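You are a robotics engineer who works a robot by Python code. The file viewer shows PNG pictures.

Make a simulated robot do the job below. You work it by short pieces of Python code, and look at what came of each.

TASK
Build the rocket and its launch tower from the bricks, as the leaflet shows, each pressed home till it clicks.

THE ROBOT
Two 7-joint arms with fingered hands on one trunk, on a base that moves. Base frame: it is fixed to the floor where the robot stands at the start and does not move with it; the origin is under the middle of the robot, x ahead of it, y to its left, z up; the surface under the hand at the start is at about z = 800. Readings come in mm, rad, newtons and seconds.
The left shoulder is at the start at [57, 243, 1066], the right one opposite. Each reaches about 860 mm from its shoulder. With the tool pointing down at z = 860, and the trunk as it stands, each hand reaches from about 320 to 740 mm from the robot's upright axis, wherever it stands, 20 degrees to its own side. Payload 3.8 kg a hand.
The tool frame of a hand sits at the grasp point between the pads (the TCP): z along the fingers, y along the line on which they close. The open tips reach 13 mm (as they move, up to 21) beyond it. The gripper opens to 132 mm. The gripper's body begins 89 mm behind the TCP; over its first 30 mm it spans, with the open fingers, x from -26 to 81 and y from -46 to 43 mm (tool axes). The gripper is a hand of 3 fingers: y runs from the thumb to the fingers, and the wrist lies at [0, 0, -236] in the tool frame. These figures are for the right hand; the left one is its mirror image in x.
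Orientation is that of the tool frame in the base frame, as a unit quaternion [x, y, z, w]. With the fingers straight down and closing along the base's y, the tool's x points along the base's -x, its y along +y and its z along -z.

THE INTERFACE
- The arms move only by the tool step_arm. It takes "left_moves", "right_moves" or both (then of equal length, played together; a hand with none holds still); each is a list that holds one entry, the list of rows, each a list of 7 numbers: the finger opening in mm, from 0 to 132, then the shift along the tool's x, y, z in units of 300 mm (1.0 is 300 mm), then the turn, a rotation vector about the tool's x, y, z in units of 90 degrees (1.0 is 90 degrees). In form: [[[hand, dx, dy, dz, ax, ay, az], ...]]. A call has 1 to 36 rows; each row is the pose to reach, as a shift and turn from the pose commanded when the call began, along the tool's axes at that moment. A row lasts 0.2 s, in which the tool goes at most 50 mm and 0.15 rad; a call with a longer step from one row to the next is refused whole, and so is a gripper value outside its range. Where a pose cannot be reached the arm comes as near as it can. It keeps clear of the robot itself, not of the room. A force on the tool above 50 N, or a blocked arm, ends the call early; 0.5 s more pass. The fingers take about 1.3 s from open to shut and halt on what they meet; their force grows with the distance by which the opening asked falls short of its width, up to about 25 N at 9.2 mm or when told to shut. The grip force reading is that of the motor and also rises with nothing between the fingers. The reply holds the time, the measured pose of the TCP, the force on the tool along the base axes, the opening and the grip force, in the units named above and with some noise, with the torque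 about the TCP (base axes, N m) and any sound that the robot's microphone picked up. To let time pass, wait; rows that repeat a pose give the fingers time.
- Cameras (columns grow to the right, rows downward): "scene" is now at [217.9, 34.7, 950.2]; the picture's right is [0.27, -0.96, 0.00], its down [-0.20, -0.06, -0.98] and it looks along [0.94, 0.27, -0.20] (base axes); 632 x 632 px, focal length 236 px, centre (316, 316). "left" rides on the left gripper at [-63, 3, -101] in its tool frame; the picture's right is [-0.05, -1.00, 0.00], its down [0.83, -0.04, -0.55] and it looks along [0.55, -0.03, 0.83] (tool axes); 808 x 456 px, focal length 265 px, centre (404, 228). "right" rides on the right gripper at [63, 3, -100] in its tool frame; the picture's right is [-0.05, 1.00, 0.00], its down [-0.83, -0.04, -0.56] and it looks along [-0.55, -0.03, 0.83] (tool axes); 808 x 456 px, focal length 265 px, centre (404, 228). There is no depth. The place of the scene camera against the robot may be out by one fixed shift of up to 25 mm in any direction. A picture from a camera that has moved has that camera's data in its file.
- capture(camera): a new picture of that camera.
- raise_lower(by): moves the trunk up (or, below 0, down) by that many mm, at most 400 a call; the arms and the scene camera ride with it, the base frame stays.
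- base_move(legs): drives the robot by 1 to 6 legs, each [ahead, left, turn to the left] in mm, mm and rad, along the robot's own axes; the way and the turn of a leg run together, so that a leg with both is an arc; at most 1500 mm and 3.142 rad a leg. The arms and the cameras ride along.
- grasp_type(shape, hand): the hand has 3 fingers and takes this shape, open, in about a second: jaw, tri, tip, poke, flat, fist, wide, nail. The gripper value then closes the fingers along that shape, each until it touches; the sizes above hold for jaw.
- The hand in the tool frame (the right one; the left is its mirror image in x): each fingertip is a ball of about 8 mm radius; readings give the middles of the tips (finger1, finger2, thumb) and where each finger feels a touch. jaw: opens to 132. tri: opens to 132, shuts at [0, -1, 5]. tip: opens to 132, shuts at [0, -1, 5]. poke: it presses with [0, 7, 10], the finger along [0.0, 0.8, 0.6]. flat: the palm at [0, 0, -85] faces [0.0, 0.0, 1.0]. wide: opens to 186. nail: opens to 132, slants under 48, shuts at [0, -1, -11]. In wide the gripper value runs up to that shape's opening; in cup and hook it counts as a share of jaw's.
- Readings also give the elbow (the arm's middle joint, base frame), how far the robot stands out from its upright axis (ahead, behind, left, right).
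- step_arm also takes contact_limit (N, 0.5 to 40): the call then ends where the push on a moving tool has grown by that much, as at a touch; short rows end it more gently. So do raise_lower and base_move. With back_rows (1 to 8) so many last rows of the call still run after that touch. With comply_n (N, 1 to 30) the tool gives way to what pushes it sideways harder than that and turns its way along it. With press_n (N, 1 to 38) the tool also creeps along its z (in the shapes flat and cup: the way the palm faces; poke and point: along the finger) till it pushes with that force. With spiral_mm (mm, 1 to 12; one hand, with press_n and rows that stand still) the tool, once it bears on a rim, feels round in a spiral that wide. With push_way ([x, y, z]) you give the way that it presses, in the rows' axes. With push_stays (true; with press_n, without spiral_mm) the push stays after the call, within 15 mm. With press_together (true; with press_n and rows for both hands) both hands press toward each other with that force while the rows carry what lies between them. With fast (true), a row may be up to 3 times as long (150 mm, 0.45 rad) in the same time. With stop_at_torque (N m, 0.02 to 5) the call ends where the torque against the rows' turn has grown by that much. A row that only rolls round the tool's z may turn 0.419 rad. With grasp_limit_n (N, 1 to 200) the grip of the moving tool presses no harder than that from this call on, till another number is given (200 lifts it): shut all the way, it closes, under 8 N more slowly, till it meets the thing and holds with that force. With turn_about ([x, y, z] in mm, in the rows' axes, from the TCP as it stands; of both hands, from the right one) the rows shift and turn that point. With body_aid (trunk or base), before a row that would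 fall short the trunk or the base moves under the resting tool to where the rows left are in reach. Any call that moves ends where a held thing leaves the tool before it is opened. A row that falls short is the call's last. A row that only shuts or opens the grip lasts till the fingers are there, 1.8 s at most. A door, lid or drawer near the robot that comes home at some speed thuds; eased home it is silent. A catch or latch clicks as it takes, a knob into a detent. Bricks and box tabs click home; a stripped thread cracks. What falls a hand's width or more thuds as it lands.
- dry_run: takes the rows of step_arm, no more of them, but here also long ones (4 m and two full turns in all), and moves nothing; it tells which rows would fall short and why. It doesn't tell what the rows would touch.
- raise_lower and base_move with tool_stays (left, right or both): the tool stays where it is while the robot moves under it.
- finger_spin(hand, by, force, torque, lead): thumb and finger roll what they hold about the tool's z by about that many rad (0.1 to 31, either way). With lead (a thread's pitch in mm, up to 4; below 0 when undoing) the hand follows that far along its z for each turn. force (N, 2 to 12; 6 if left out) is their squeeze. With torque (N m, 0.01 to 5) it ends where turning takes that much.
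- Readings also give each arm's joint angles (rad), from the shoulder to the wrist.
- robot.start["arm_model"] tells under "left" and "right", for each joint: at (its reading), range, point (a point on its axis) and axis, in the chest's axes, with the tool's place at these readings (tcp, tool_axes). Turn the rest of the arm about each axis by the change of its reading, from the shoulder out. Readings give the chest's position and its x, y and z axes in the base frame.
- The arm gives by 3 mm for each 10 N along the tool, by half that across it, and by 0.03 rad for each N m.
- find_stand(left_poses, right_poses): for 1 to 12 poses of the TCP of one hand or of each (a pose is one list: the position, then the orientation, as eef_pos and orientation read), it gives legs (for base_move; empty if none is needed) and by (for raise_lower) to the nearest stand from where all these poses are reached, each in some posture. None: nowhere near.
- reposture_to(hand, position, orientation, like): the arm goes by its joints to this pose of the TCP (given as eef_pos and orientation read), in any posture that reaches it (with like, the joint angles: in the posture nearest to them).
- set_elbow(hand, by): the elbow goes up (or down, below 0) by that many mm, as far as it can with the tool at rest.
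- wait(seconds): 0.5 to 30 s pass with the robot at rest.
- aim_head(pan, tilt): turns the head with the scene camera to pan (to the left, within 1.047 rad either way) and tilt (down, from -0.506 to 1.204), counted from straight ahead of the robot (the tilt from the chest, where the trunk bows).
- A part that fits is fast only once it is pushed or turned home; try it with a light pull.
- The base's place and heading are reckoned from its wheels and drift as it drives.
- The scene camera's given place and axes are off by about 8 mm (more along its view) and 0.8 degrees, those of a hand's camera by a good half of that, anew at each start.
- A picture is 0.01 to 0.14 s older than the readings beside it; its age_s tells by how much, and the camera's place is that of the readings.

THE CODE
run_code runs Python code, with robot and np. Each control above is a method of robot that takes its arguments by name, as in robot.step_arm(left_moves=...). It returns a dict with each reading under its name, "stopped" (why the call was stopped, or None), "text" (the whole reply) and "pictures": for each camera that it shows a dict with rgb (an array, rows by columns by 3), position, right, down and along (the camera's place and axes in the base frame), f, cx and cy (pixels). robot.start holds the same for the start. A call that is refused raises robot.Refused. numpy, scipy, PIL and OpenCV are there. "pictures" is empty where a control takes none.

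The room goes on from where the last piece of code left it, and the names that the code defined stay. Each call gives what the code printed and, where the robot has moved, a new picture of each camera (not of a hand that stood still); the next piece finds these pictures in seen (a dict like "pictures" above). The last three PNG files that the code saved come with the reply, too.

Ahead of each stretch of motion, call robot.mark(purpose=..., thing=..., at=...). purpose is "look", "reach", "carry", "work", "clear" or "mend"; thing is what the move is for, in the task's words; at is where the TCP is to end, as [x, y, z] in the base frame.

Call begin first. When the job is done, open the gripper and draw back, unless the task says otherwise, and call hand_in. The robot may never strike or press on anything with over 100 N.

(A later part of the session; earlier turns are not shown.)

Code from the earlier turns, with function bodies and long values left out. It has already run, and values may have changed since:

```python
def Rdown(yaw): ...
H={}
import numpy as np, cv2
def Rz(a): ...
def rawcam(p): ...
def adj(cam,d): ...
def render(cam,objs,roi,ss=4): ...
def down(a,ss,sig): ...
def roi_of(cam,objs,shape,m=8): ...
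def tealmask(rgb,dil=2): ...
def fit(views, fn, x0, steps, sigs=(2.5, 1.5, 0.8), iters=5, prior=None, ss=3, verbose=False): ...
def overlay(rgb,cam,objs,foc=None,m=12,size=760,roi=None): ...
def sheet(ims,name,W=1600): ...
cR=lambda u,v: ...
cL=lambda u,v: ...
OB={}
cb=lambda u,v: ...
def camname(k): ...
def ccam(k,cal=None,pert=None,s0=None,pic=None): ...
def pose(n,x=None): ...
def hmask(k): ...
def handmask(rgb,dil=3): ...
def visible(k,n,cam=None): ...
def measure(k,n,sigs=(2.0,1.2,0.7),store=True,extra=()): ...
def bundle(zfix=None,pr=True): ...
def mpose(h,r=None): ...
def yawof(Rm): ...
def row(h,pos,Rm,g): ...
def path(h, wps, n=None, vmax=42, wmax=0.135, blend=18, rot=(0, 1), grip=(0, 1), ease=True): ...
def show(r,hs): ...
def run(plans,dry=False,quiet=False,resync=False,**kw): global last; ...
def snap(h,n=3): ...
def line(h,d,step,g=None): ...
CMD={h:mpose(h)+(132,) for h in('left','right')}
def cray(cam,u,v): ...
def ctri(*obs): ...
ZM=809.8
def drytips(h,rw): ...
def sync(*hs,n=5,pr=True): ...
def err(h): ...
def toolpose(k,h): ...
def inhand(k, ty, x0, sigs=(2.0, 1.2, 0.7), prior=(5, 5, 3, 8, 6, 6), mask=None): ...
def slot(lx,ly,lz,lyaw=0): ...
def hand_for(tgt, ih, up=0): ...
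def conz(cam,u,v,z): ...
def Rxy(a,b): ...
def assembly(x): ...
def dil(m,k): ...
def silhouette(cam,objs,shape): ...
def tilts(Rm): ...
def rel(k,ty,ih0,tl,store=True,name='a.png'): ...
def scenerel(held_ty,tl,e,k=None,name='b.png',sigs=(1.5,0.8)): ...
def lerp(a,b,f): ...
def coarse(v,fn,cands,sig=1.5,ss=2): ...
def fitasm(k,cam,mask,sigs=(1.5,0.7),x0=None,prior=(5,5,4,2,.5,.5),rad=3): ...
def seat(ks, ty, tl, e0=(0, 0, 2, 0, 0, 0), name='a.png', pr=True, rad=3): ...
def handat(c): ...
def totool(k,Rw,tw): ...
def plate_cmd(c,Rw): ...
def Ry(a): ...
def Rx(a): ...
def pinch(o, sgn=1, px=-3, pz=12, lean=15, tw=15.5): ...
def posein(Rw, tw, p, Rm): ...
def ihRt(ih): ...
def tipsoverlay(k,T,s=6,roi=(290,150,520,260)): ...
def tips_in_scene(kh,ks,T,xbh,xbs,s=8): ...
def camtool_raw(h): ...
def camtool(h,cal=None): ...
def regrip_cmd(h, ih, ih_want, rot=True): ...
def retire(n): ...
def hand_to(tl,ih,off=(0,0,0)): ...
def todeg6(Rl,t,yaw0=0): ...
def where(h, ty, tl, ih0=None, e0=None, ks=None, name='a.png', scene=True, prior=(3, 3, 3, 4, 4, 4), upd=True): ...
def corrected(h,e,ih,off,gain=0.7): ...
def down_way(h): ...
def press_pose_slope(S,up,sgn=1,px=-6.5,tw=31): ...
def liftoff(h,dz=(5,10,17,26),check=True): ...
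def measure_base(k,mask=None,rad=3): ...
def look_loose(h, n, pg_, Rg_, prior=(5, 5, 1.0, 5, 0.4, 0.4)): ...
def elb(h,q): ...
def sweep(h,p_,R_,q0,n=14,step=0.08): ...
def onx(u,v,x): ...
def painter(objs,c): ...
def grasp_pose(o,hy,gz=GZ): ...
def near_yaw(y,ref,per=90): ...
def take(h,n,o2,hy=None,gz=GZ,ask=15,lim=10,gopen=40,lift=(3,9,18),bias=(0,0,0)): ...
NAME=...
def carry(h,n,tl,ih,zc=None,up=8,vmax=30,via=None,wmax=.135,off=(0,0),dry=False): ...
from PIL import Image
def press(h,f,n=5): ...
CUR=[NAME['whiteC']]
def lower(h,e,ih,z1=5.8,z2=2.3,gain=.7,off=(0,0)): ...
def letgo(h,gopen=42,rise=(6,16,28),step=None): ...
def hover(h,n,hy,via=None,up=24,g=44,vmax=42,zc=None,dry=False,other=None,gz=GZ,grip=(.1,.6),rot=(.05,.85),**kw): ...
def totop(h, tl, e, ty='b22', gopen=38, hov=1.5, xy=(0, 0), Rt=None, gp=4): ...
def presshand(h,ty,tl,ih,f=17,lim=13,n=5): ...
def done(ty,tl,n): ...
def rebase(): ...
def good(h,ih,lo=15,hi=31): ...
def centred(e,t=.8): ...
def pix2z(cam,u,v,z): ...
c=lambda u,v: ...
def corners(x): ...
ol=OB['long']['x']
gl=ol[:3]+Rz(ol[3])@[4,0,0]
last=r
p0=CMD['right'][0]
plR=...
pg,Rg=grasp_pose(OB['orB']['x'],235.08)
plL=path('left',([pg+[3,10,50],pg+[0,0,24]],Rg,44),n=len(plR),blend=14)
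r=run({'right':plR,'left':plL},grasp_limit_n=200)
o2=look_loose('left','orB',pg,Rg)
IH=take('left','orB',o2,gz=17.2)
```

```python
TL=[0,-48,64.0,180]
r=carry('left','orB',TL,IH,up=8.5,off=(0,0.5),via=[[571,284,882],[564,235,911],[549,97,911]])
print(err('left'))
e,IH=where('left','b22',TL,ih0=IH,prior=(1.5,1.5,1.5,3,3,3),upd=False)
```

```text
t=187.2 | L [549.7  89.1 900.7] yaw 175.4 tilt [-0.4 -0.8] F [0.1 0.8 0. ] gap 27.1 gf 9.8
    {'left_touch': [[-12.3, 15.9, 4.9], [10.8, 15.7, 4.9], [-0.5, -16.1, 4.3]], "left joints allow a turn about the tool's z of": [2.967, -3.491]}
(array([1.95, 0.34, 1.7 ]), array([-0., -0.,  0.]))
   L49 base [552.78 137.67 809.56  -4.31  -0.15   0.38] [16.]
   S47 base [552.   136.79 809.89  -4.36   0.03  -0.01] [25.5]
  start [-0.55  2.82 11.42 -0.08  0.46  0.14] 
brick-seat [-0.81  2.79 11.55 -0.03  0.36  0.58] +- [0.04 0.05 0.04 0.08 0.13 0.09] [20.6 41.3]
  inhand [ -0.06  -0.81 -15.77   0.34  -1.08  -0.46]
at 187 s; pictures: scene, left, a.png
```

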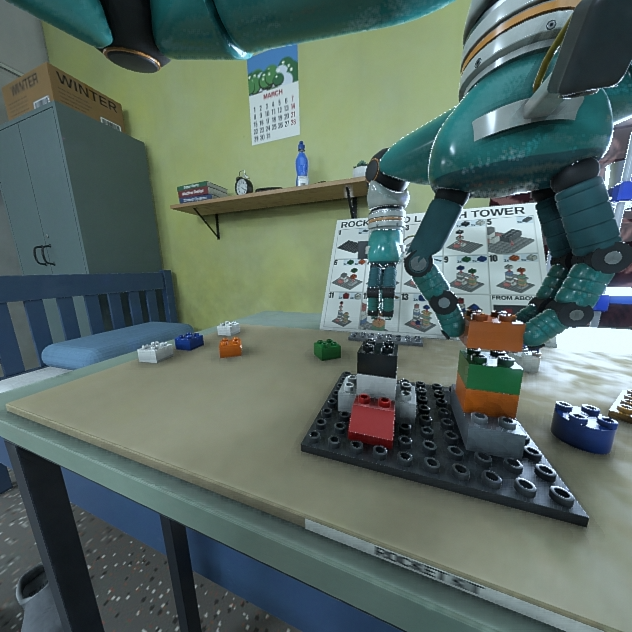

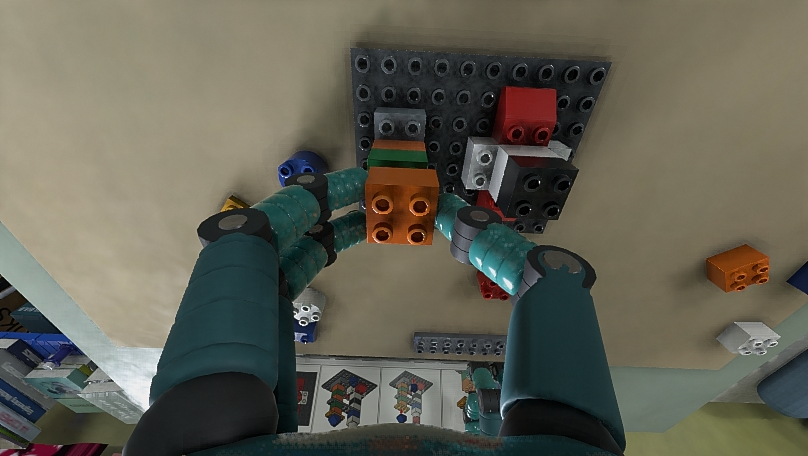

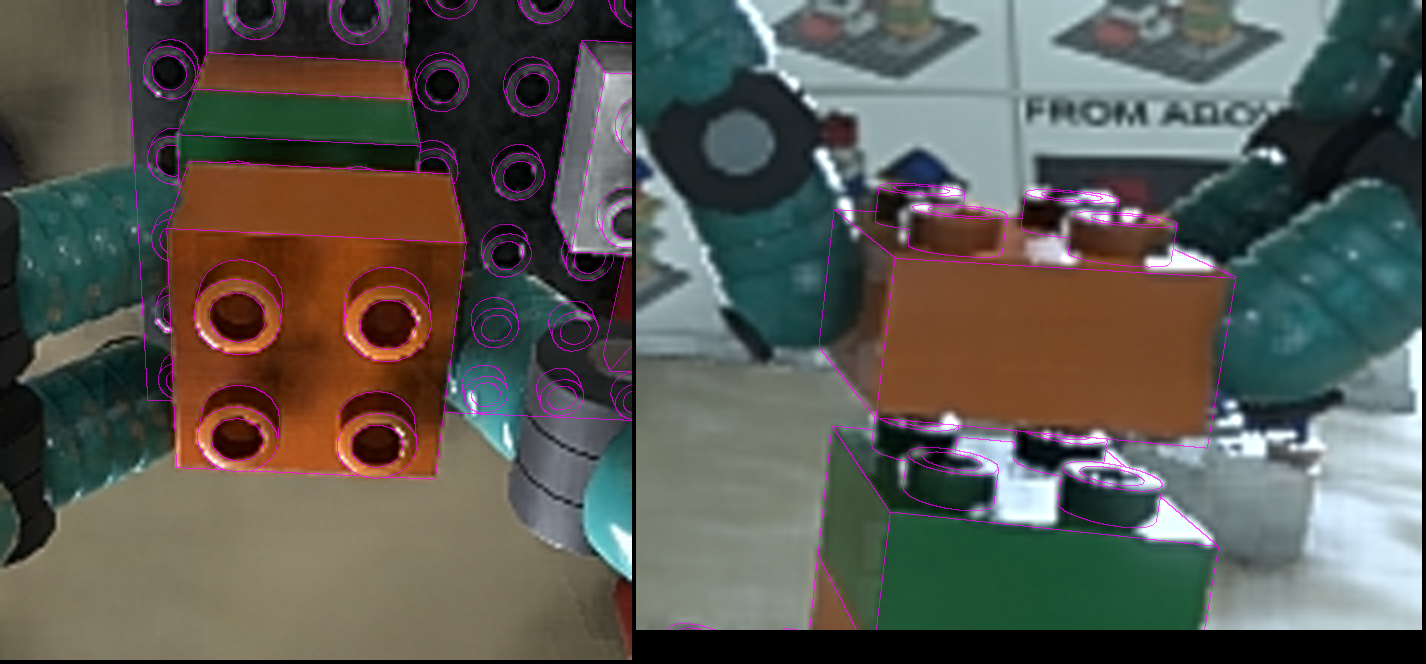

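```python
r=lower('left',e,IH,z1=7,z2=3.0,off=(-0.2,0.2))
e,IH=where('left','b22',TL,ih0=IH,prior=(1.5,1.5,1.5,3,3,3),upd=False)
if centred(e,.6): e,IH=presshand('left','b22',TL,IH)
```

```text
t=188.0 | L [548.3  87.1 893.1] yaw 175.3 tilt [-0.3 -1.3] F [-0.6  0.3  3.6] gap 27.4 gf 9.2
    {'left_touch': [[-12.0, 15.6, 4.2], [10.9, 15.9, 4.9], [0.9, -15.9, 4.9]], "left joints allow a turn about the tool's z of": [2.967, -3.491]}
   L50 base [552.91 136.75 809.07  -4.25  -0.14   0.36] [16.6]
   S48 base [551.91 136.94 809.91  -4.29   0.09   0.05] [23.5]
  start [-0.47 -0.8   4.15  0.26  0.98 -0.92] 
brick-seat [-0.88 -0.79  4.33  0.18  0.96 -0.21] +- [0.03 0.04 0.03 0.07 0.11 0.09] [19.9 45.2]
  inhand [  0.05  -0.97 -15.06   0.6   -2.11  -0.  ]
at 188 s; pictures: scene, left, a.png
```

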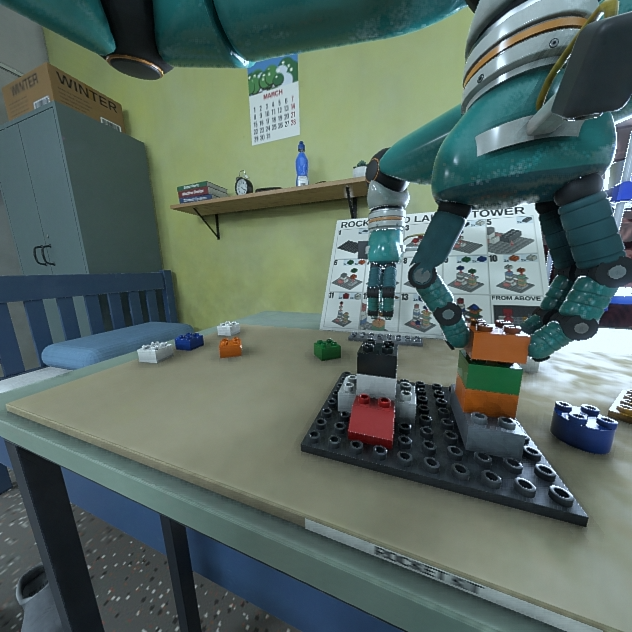

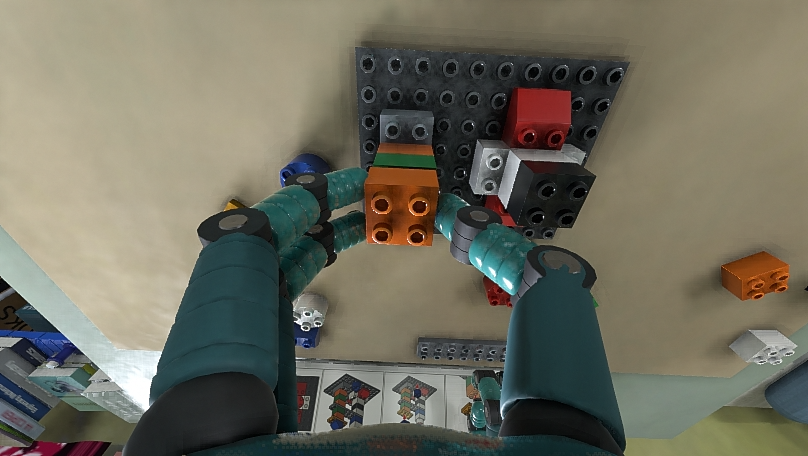

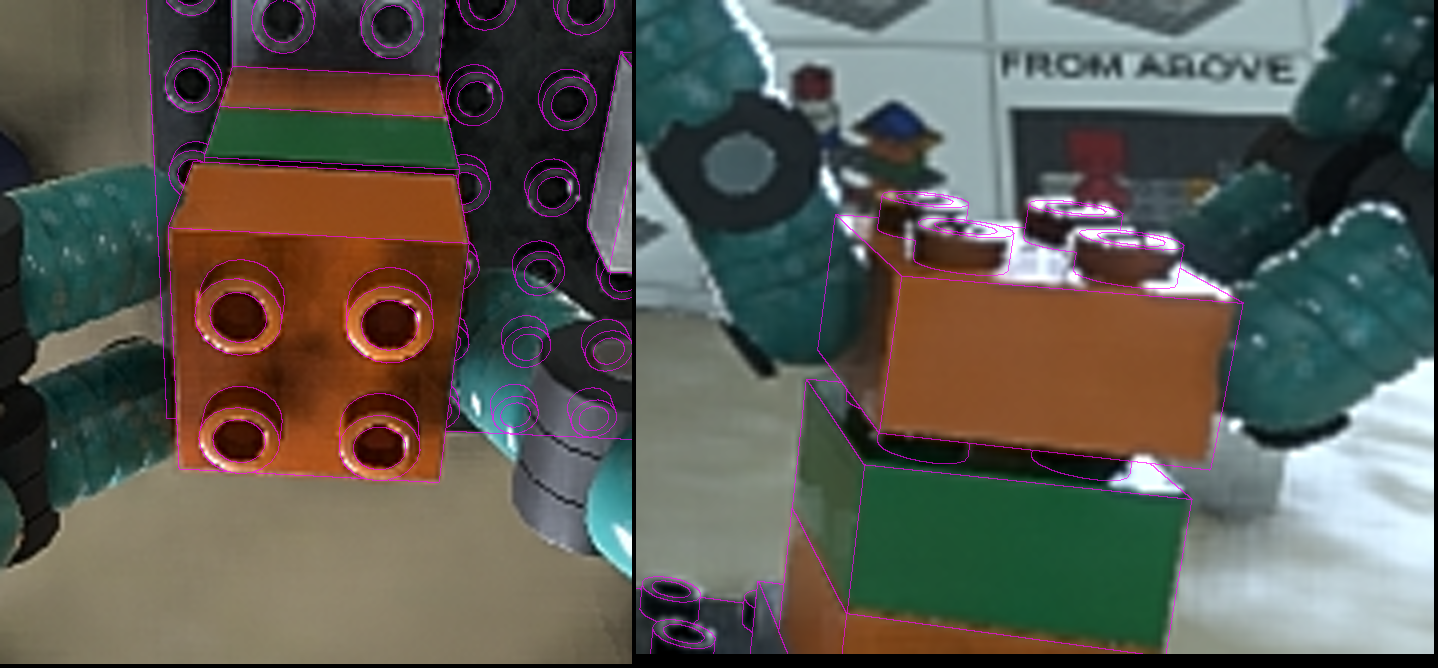

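```python
src='''
def nudge(h,e,ih,k=1.0,bias=(0,0),lift=1.6,gain=.4):
    ee=np.array(e,float);ee[:2]=(ee[:2]-bias)*k
    w=corrected(h,ee,ih,(0,0,e[2]+lift),gain);w2=corrected(h,ee,ih,(0,0,e[2]),gain)
    return run({h:[w,w2]})
'''
open('blib16.py','w').write(src);exec(compile(src,'/workdir/runs/start0/blib16.py','exec'))
r=nudge('left',e,IH,bias=(-0.2,0))
e,IH=where('left','b22',TL,ih0=IH,prior=(1.5,1.5,1.5,3,3,3),upd=False)
if centred(e,.6): e,IH=presshand('left','b22',TL,IH)
```

```text
t=188.5 | L [549.5  87.7 892.7] yaw 175.3 tilt [-0.3 -1.3] F [-1.4  1.   3.3] gap 27.4 gf 10.3
    {'left_touch': [[-11.6, 16.1, 5.6], [10.9, 16.2, 5.2], [0.2, -15.9, 4.2]], "left joints allow a turn about the tool's z of": [2.967, -3.491]}
   L51 base [552.66 136.31 810.52  -4.29  -0.04   0.3 ] [15.9]
   S49 base [552.29 136.98 809.78  -4.26   0.04  -0.  ] [23.9]
  start [ 0.13 -0.1   3.34 -0.06  0.05 -0.44] 
brick-seat [-0.22  0.05  3.63  0.04  0.41  0.01] +- [0.04 0.05 0.03 0.08 0.12 0.09] [19.7 43.8]
  inhand [  0.07  -0.84 -15.18   0.48  -1.6   -0.06]
t=189.7 | L [549.1  87.9 887.2] yaw 175.3 tilt [ 0.1 -1.4] F [-0.9  1.8 14.8] gap 28.9 gf 13.5
    {'left_mean force': [-0.56, 1.1, 10.41], 'left_touch': [[-11.8, 15.7, 3.7], [11.3, 16.2, 2.9], [-0.5, -16.4, 4.6]], 'right_mean force': [-0.13, -0.03, 0.03], "left joints allow a turn about the tool's z of": [2.967, -3.665], 'heard': 'click'}
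sync left shift [ 0.04 -0.32 -7.11] [-1.9  5.5 -2.9] | meas-cmd [-0.04  0.32  7.11] [ 1.9 -5.5  2.9]
   L52 base [551.64 137.2  809.72  -4.19  -0.08   0.41] [16.4]
   S50 base [552.21 137.03 809.82  -4.19   0.08   0.06] [24.1]
  start [ 0.13 -0.08 -0.13 -0.09  0.49 -0.9 ] 
brick-seat [-0.31 -0.21  0.22 -0.19  0.02 -0.34] +- [0.03 0.04 0.03 0.08 0.11 0.09] [20.  40.1]
  inhand [  0.07  -0.95 -13.54   0.27  -1.28   0.01]
at 190 s; pictures: scene, left, a.png
```

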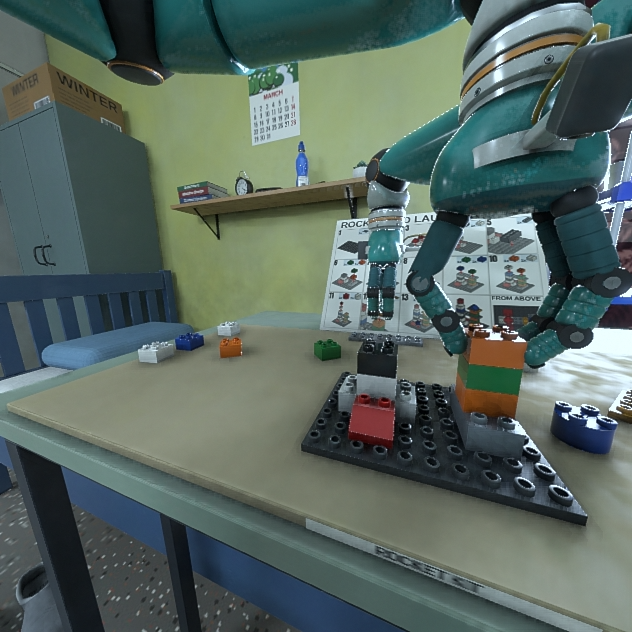

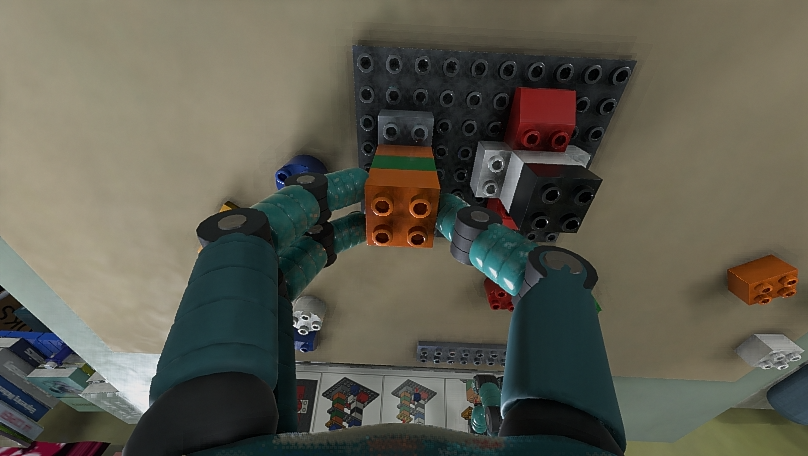

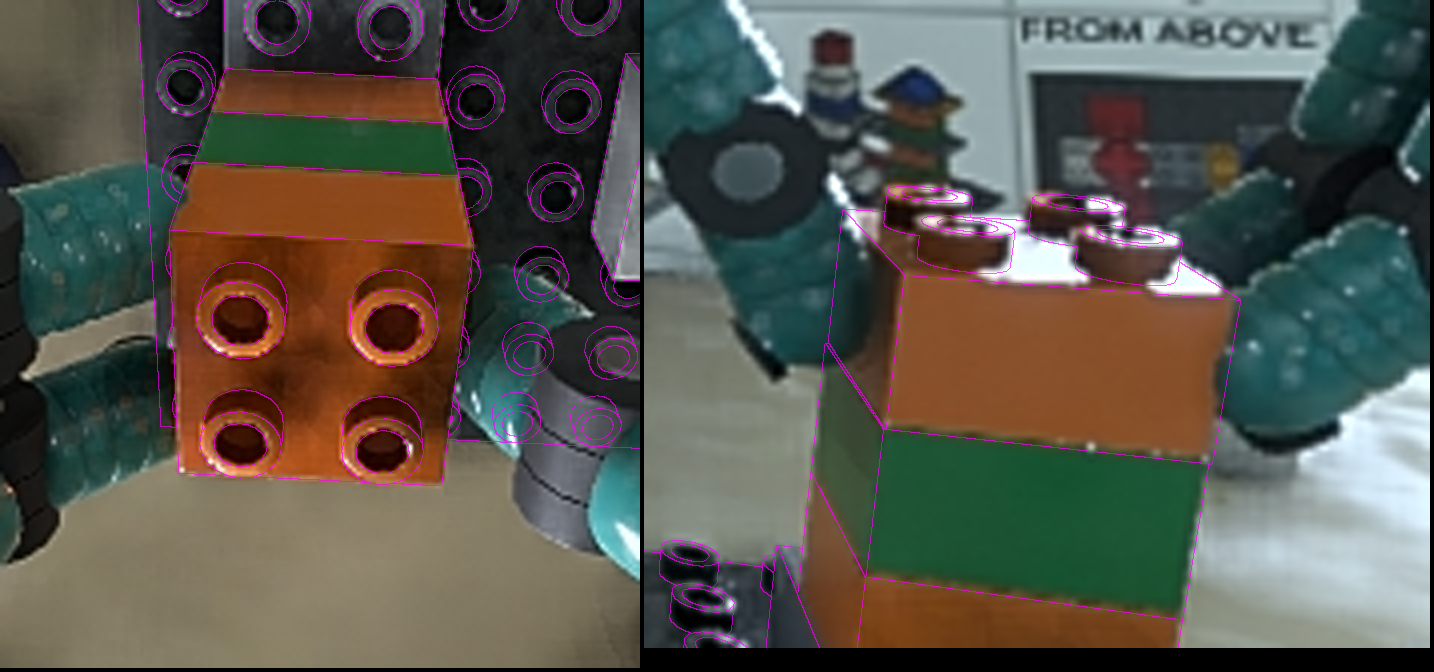

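```python
done('b22',TL,'orB')
r=letgo('left',rise=(7,19,32));rebase()
p0=CMD['left'][0];o=OB['whiteA']['x']
pg,Rg=hover('left','whiteA',183,gz=17.2,via=[p0+[2,15,5],[572,235,920],np.r_[o[:2]+[-2,-10],872]])
o2=look_loose('left','whiteA',pg,Rg);print(o2)
```

```text
t=191.1 | L [549.2  87.  918.9] yaw 175.3 tilt [-0.3 -1.4] F [-0.1  0.  -0.6] gap 41.8 gf 0.1
    {"left joints allow a turn about the tool's z of": [2.967, -0.873]}
S51 base [552.   136.97 809.93  -4.23   0.05   0.08] [25.1]
t=194.0 | L [619.9 496.6 851.2] yaw -176.7 tilt [0.1 0. ] F [-0.4  0.   0.1] gap 43.3 gf 0.0
    {"left joints allow a turn about the tool's z of": [2.094, -3.84]}
L53 whiteA offset in brick axes [ 0.95 -0.99 -0.26  0.17] [0.05 0.02 0.11 0.09] [20.8]
[617.3  500.39 809.53 183.7 ]
at 194 s; pictures: scene, left, a.png
```

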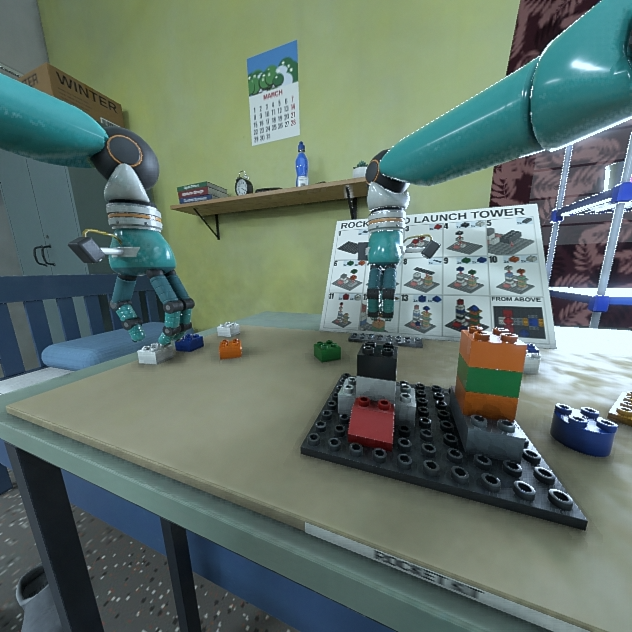

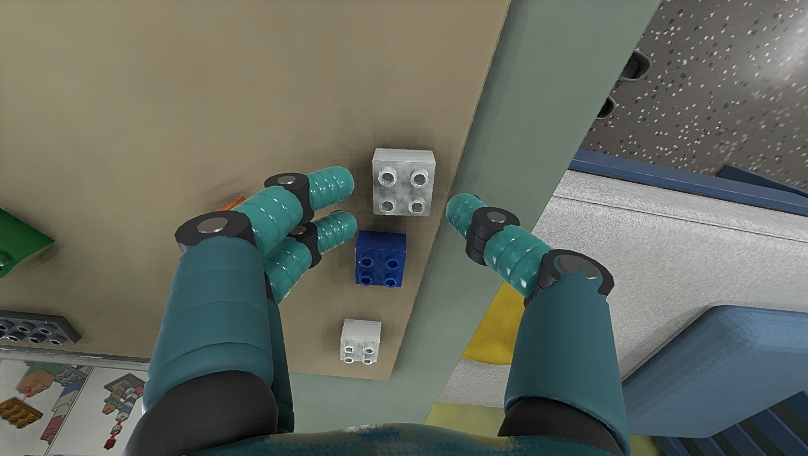

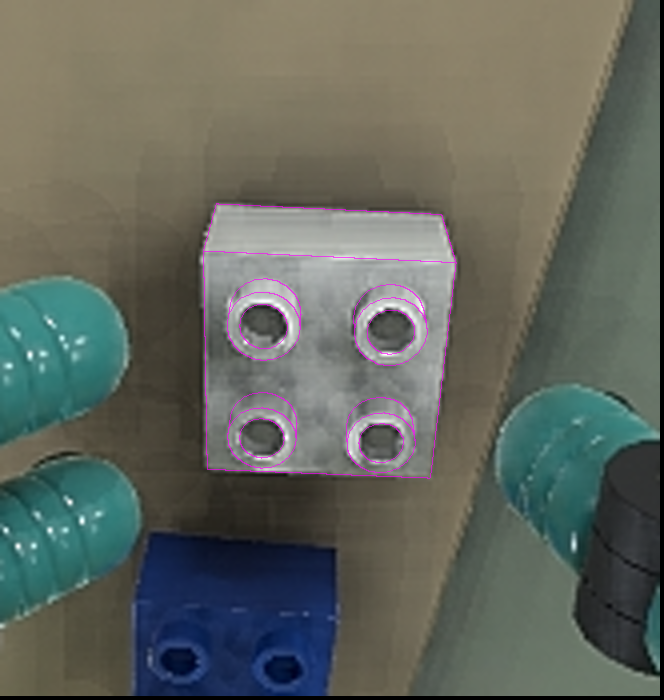

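```python
IH=take('left','whiteA',o2,gz=17.2,bias=(0,0.5,0))
if good('left',IH):
    TL=[0,32,64.0,180]
    r=carry('left','whiteA',TL,IH,up=7.5,off=(0.5,-0.8),zc=908)
    e,IH=where('left','b22',TL,ih0=IH,prior=(1.5,1.5,1.5,3,3,3),upd=False)
```

```text
t=196.4 | L [617.1 497.9 827.6] yaw -176.2 tilt [0.2 0. ] F [-0.3  0.3  0.8] gap 28.3 gf 10.2
    {'left_mean force': [-0.11, -0.24, 0.11], 'left_touch': [[-10.4, 15.8, 5.1], [12.6, 16.7, 4.1], [-0.2, -15.3, 4.5]], 'right_mean force': [0.31, -0.17, 0.02], "left joints allow a turn about the tool's z of": [2.094, -3.84]}
t=197.4 | L [616.7 499.  845.7] yaw -176.2 tilt [0.2 0. ] F [0.3 1.1 0.6] gap 27.9 gf 9.7
    {'left_touch': [[-11.1, 16.6, 5.4], [11.7, 16.2, 5.2], [-0.1, -15.8, 3.6]], "left joints allow a turn about the tool's z of": [2.094, -3.84]}
[[-12.3, 21.2, 4.7], [11.8, 22.0, 4.9], [0.0, -22.1, 3.6]]
inhand [ -2.    -0.69 -17.65  -0.21  -1.05  -0.31] [0.07 0.08 0.12 0.12 0.2  0.13] [22.3]
t=200.7 | L [553.3 167.6 899.3] yaw 176.1 tilt [ 0.3 -1.3] F [-0.1 -0.4 -0.1] gap 27.8 gf 10.0
    {'left_touch': [[-11.5, 15.3, 4.8], [12.0, 16.6, 5.0], [0.0, -16.4, 4.1]], "left joints allow a turn about the tool's z of": [2.967, -3.491]}
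   L55 base [551.96 137.56 810.32  -4.25  -0.12   0.05] [17.]
   S52 base [552.05 136.93 809.95  -4.25   0.06   0.1 ] [24.5]
  start [ 0.06  0.    9.21  0.04 -0.01 -0.18] 
brick-seat [-0.09  0.05  9.39  0.09  0.09 -0.09] +- [0.04 0.05 0.05 0.08 0.13 0.09] [22.9 24.6]
  inhand [ -1.63  -0.59 -16.65  -0.2   -1.23  -0.34]
at 201 s; pictures: scene, left, a.png
```

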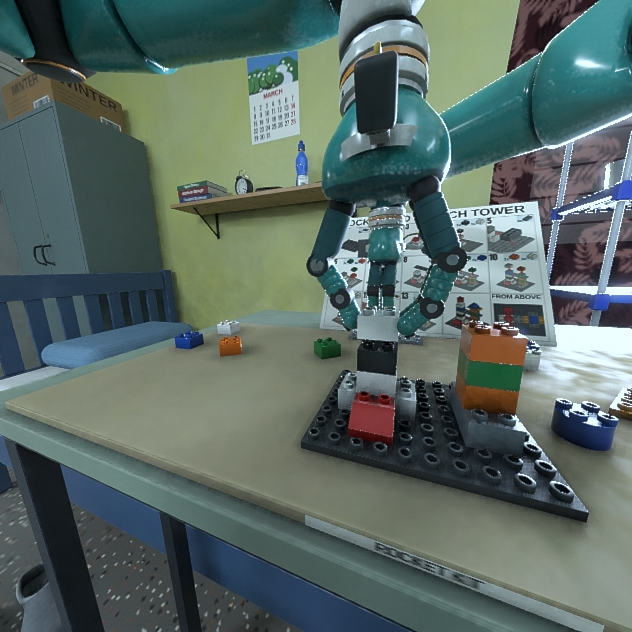

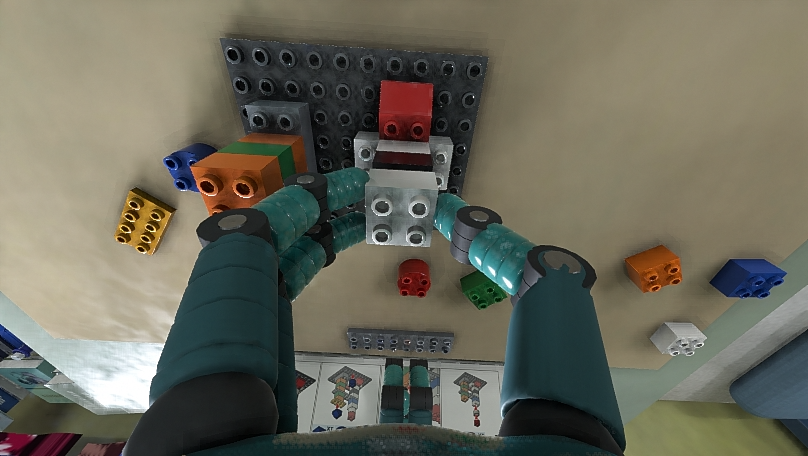

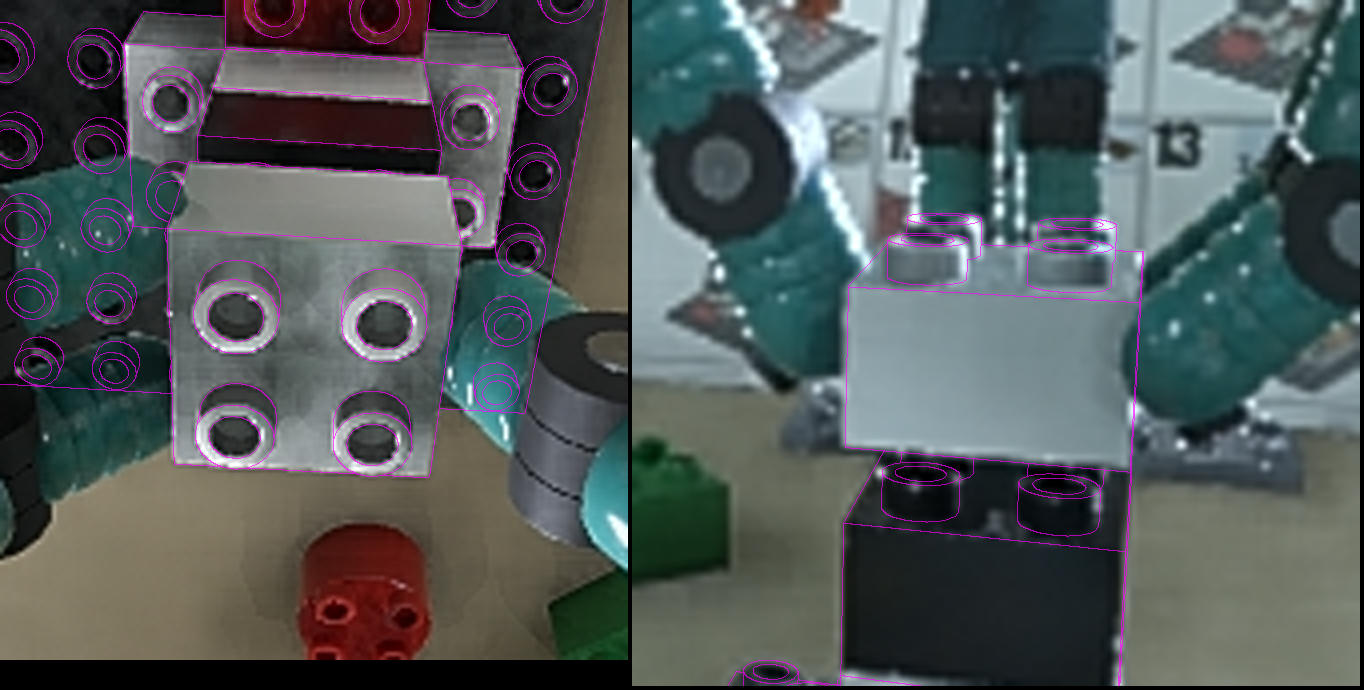

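```python
r=lower('left',e,IH,z1=6.5,z2=3.0,off=(0,0.2))
e,IH=where('left','b22',TL,ih0=IH,prior=(1.5,1.5,1.5,3,3,3),upd=False)
if centred(e,.6): e,IH=presshand('left','b22',TL,IH)
```

```text
t=201.8 | L [553.8 168.4 893.4] yaw 176.1 tilt [ 0.3 -1.4] F [-1.1  1.4  2.9] gap 27.8 gf 9.9
    {'left_touch': [[-12.0, 16.2, 4.7], [11.6, 16.3, 5.2], [0.0, -15.9, 4.4]], "left joints allow a turn about the tool's z of": [2.967, -3.491]}
   L56 base [551.8  136.51 809.72  -4.07   0.05   0.1 ] [17.4]
   S53 base [551.86 137.05 809.85  -4.15   0.04   0.05] [25.]
  start [ 0.43 -0.02  3.36 -0.04  0.09 -0.59] 
brick-seat [ 0.24 -0.02  3.56 -0.07  0.08 -0.43] +- [0.03 0.05 0.04 0.08 0.12 0.08] [22.8 24. ]
  inhand [ -1.7   -0.63 -16.36  -0.27  -1.37  -0.14]
t=203.1 | L [553.7 167.7 887.4] yaw 176.1 tilt [ 0.5 -1.4] F [-0.4  1.  14.3] gap 30.3 gf 13.8
    {'left_mean force': [-0.68, 0.83, 10.23], 'left_touch': [[-11.2, 15.7, 4.2], [12.1, 15.6, 4.5], [1.0, -16.3, 3.0]], 'right_mean force': [0.02, -0.05, 0.15], "left joints allow a turn about the tool's z of": [2.967, -3.491], 'heard': 'click'}
sync left shift [-0.75  0.57 -6.03] [ 5.5  5.6 -4.9] | meas-cmd [ 0.75 -0.57  6.03] [-5.5 -5.6  4.9]
   L57 base [551.99 136.61 809.59  -4.02  -0.03   0.12] [17.]
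   S54 base [552.01 137.04 809.8   -4.14   0.03   0.03] [25.4]
  start [ 0.45 -0.    0.1  -0.08  0.35 -0.9 ] 
brick-seat [ 0.27 -0.04  0.14 -0.09  0.27 -0.51] +- [0.04 0.05 0.04 0.07 0.12 0.1 ] [22.2 29.8]
  inhand [ -1.53  -1.1  -14.35  -0.29  -1.68  -0.24]
at 203 s; pictures: scene, left, a.png
```

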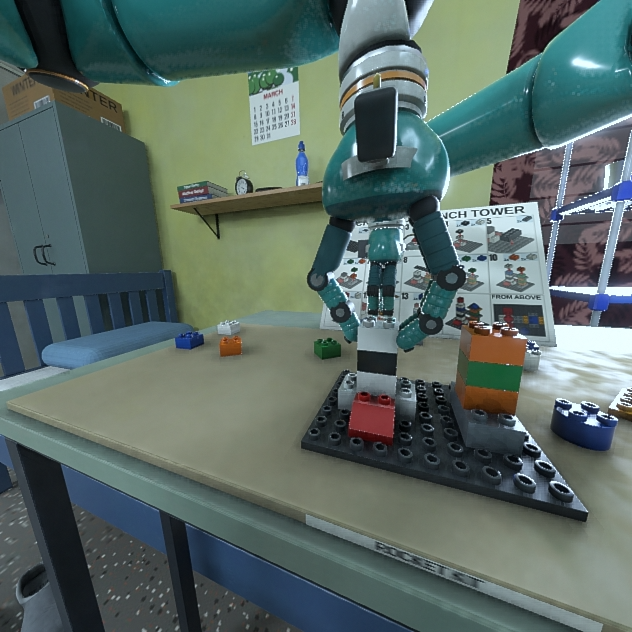

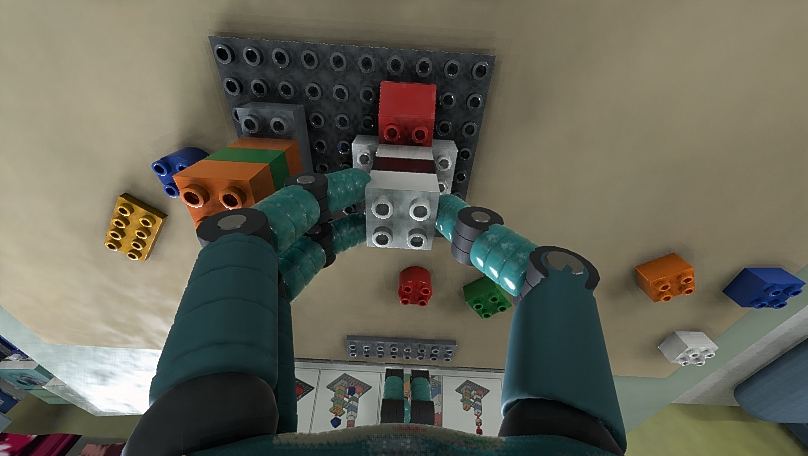

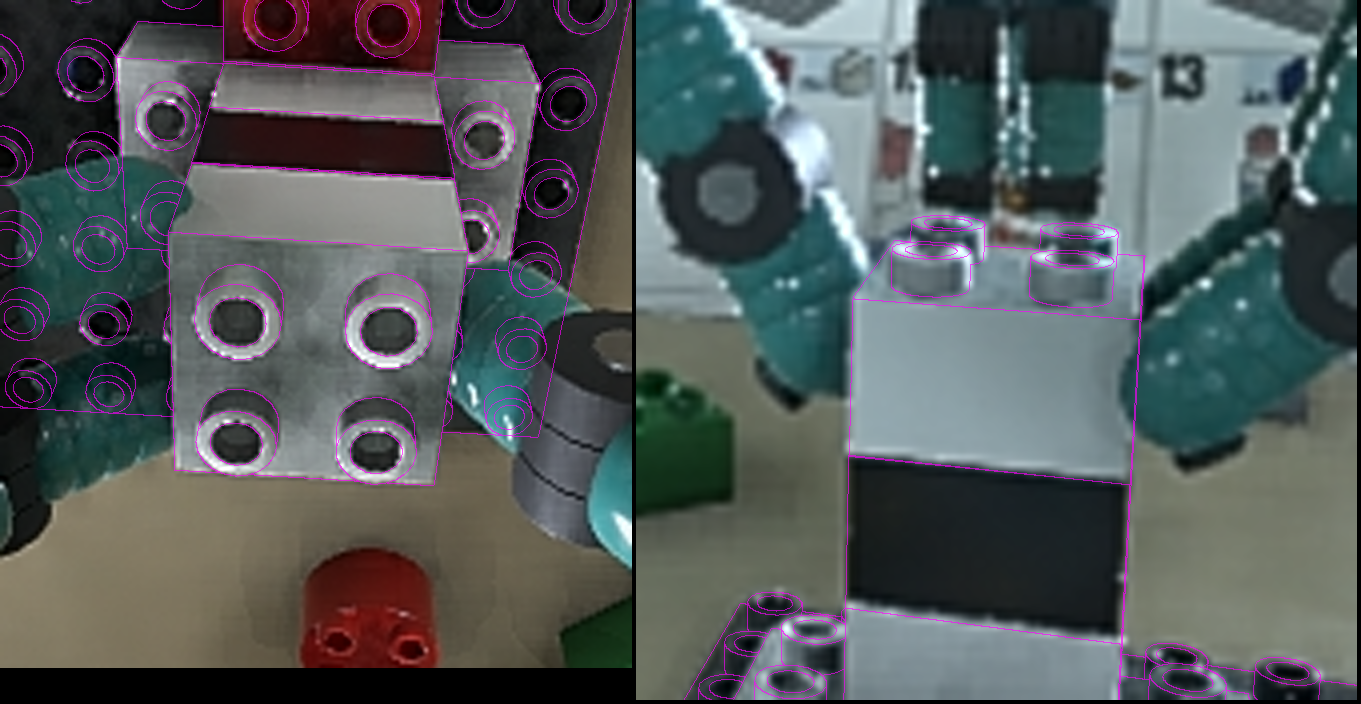

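```python
done('b22',TL,'whiteA')
r=letgo('left',rise=(7,19,32));rebase()
p0=CMD['left'][0];o=OB['blue']['x']
pgB,RgB=hover('left','blue',270,gz=17.2,via=[p0+[4,15,4],[590,270,918],np.r_[o[:2]+[-4,-10],872]],rot=(.15,.92))
oB=look_loose('left','blue',pgB,RgB);print(oB)
oL=look_loose('right','long',None,None);print(oL,OB['long']['x'])
```

```text
t=204.5 | L [553.2 168.8 917.1] yaw 176.1 tilt [ 0.4 -1.4] F [-0.3 -0.5  0. ] gap 41.2 gf 0.0
    {"left joints allow a turn about the tool's z of": [2.967, -3.142]}
S55 base [551.78 137.05 809.86  -4.17   0.06   0.11] [24.9]
t=208.1 | L [674.7 491.5 850.5] yaw -90.2 tilt [-0.1 -0.2] F [ 0.  -0.3 -1.2] gap 43.5 gf 0.1
    {"left joints allow a turn about the tool's z of": [3.491, -2.443]}
L58 blue offset in brick axes [1.   0.57 0.76 0.24] [0.06 0.02 0.12 0.09] [11.9]
[675.71 489.29 810.55 270.23]
R33 long offset in brick axes [-2.62  0.03 -0.11 -0.44] [0.01 0.01 0.03 0.01] [10.9]
[786.88 158.37 809.68  85.63] [787.1  160.97 809.8   86.07]
at 208 s; pictures: scene, left, a.png
```

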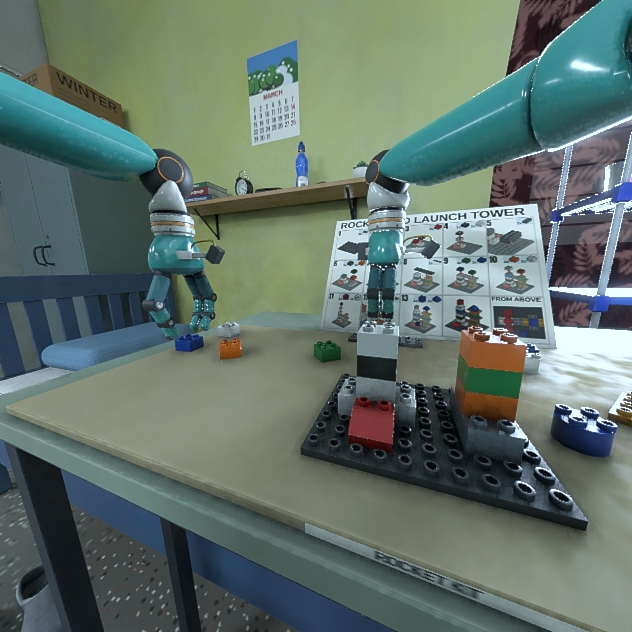

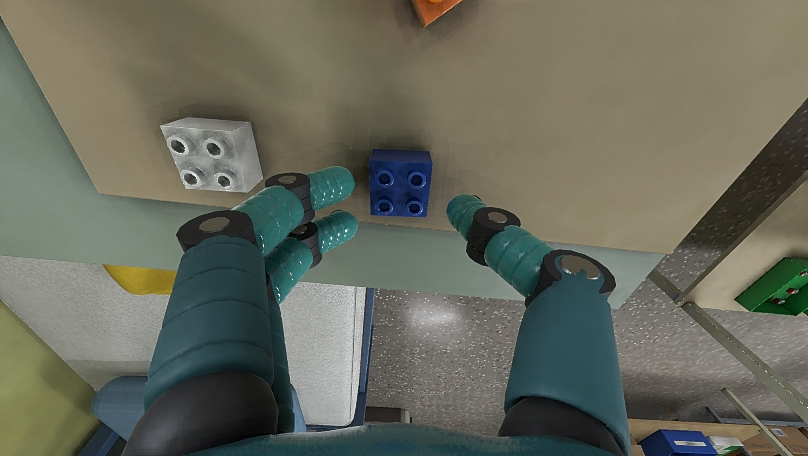

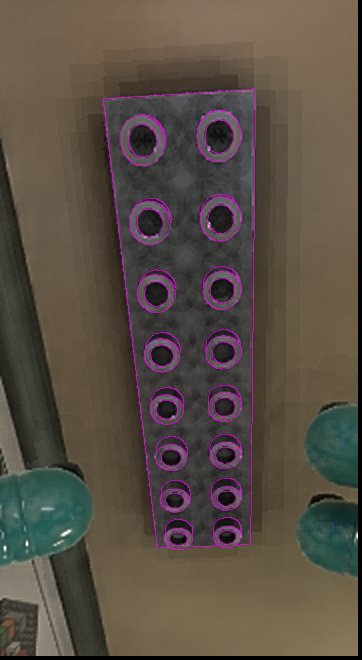

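```python
rgb=H['L58']['rgb']
sheet([cv2.resize(rgb[120:456,560:808],None,fx=3,fy=3,interpolation=cv2.INTER_CUBIC)],'a.png')
Image.fromarray(H['R33']['rgb']).resize((1616,912),Image.BICUBIC).save('b.png')
cam=ccam('R33')
for uv in [(258,0),(300,200),(345,335),(270,60)]: print(uv,pix2z(cam,*uv,ZM-3),pix2z(cam,*uv,ZM+2))
```

```text
(258, 0) [835.78  72.68 806.8 ] [833.8   73.52 811.8 ]
(300, 200) [850.24 163.98 806.8 ] [847.75 161.63 811.8 ]
(345, 335) [856.73 299.37 806.8 ] [854.01 292.28 811.8 ]
(270, 60) [839.31  93.22 806.8 ] [837.2   93.34 811.8 ]
at 208 s; pictures: a.png, b.png
```

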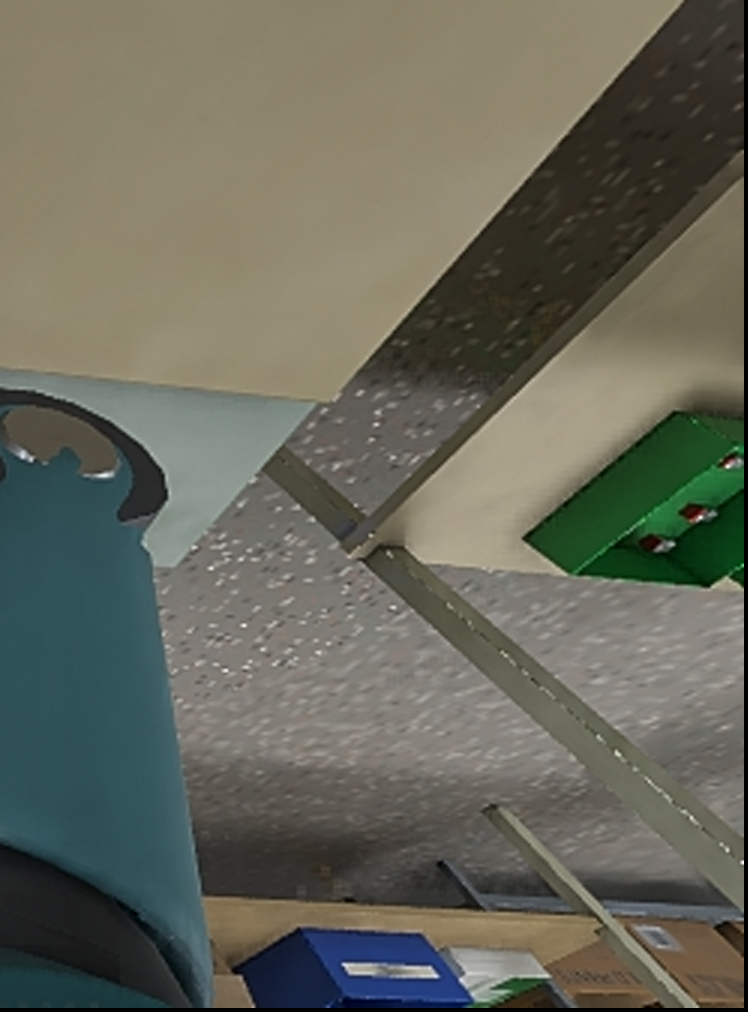

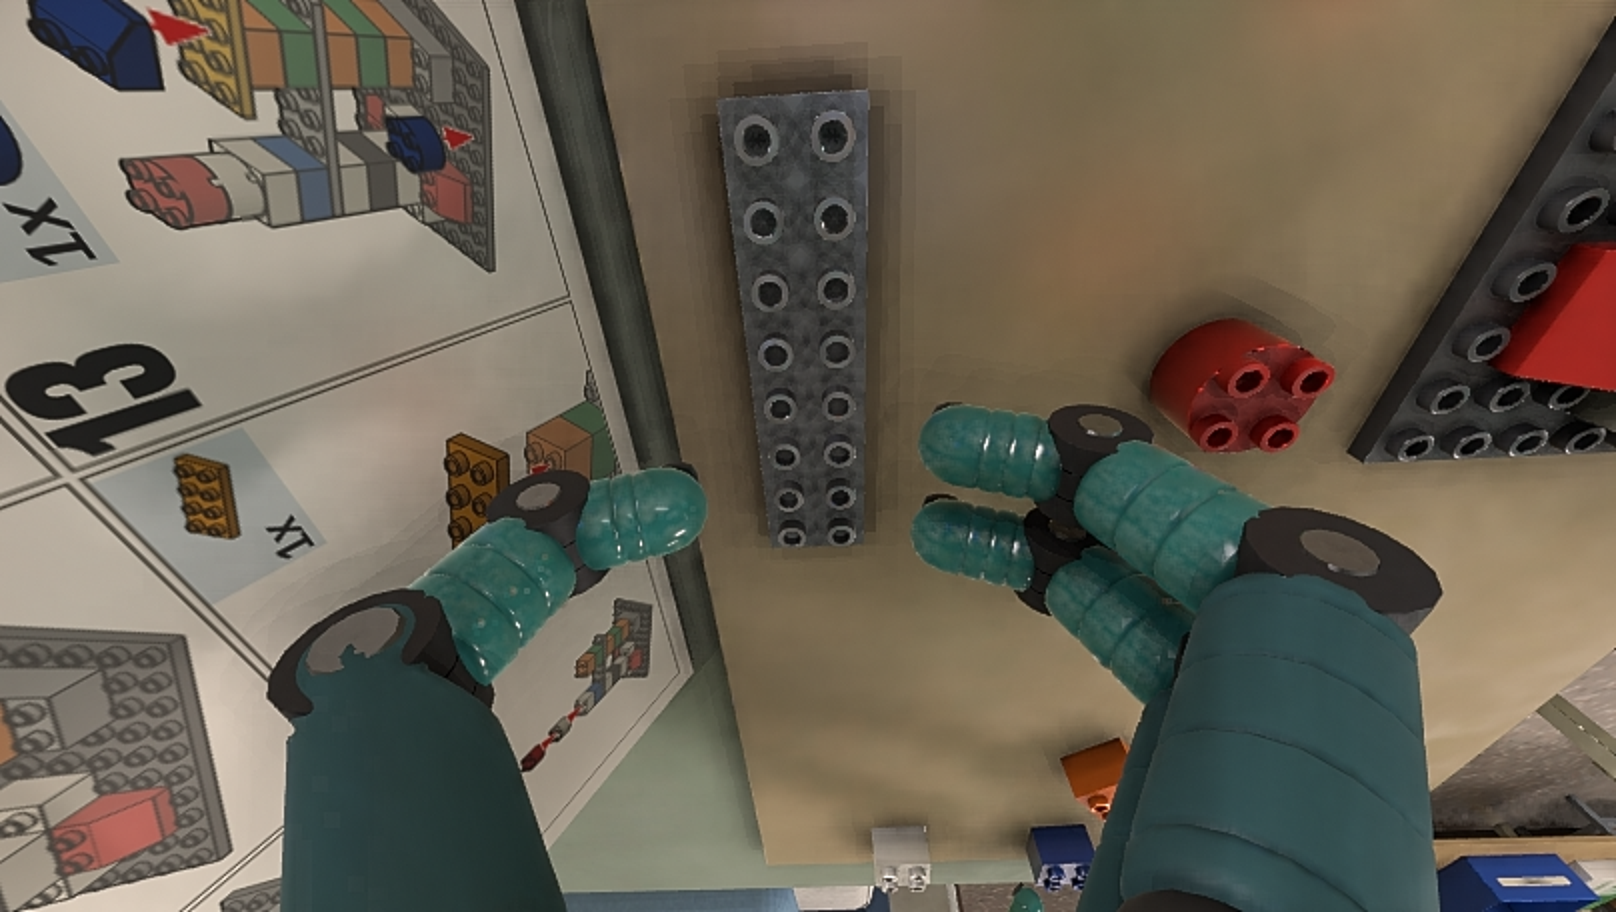

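```python
cam=ccam('R33');ct=camtool('right')
def rayd(cam,u,v): return cam[0]@np.array([(u-cam[3])/cam[2],(v-cam[4])/cam[2],1.])
def onplane(cam,u,v,ax,val):
    d=rayd(cam,u,v);return cam[1]+d*(val-cam[1][ax])/d[ax]
for nm,uv,x in [('thumb distal',(269,248),10),('thumb mid',(177,318),12),('finger distal',(550,213),21),('finger mid',(669,277),21)]: print(nm,onplane(ct,*uv,0,x))
n1=np.cross(rayd(cam,285,149),rayd(cam,40,235));n2=np.cross(rayd(cam,346.5,336),rayd(cam,277.5,417.5))
v=np.cross(n1,n2);v/=np.linalg.norm(v)*np.sign(v[2]);print('up the leaflet',v,np.degrees(np.arccos(v[2])))
for uv in [(257.5,0),(320,228),(346,335)]: print(pix2z(cam,*uv,ZM-3),pix2z(cam,*uv,ZM+1))
print(CMD['right'],err('right'))
```

```text
thumb distal [ 10.   -50.88 -18.66]
thumb mid [ 12.   -61.69 -51.28]
finger distal [ 21.    49.76 -21.24]
finger mid [ 21.    63.4  -52.25]
up the leaflet [ 0.51 -0.04  0.86] 31.054887561199433
[835.99  72.66 806.8 ] [834.39  73.33 810.8 ]
[844.38 185.31 806.8 ] [842.55 182.83 810.8 ]
[855.85 299.49 806.8 ] [853.7  293.81 810.8 ]
(array([787.37, 164.96, 851.8 ]), array([[-0.07, -1.  ,  0.  ],
       [-1.  ,  0.07,  0.  ],
       [ 0.  ,  0.  , -1.  ]]), 43) (array([-0.07,  0.24,  0.9 ]), array([0., 0., 0.]))
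at 208 s; pictures: none, as the robot has not moved
```

```python
CUR[0]=NAME['long'];oL[2]=ZM
pgL=oL[:3]+Rz(oL[3])@[4,0.8,0]+[0,0,0.8];RgL=Rdown(oL[3])
robot.mark(purpose='reach',thing=NAME['long'],at=(pgL-[0,0,4]).tolist())
r=run({'right':path('right',([pgL],RgL,39),vmax=14,grip=(0,.4))})
print(last['right_fingertips'])
o3=look_loose('right','long',None,None);print(o3,Rz(-o3[3])@(o3[:3]-CMD['right'][0]))
```

```text
t=209.6 | R [786.5 162.1 811.2] yaw 85.7 tilt [-0.2  0. ] F [ 0.1  0.4 -0.2] gap 39.2 gf 0.0
    {"right joints allow a turn about the tool's z of": [5.236, -0.698]}
[[11.8, 28.0, -11.0], [-12.0, 27.7, -10.2], [-0.1, -29.1, -11.8]]
R34 long offset in brick axes [-2.88  0.28  0.08 -0.4 ] [0.01 0.01 0.02 0.01] [11.]
[786.62 158.12 809.87  85.67] [-4.27 -0.55 -0.73]
at 210 s; pictures: scene, right, a.png
```

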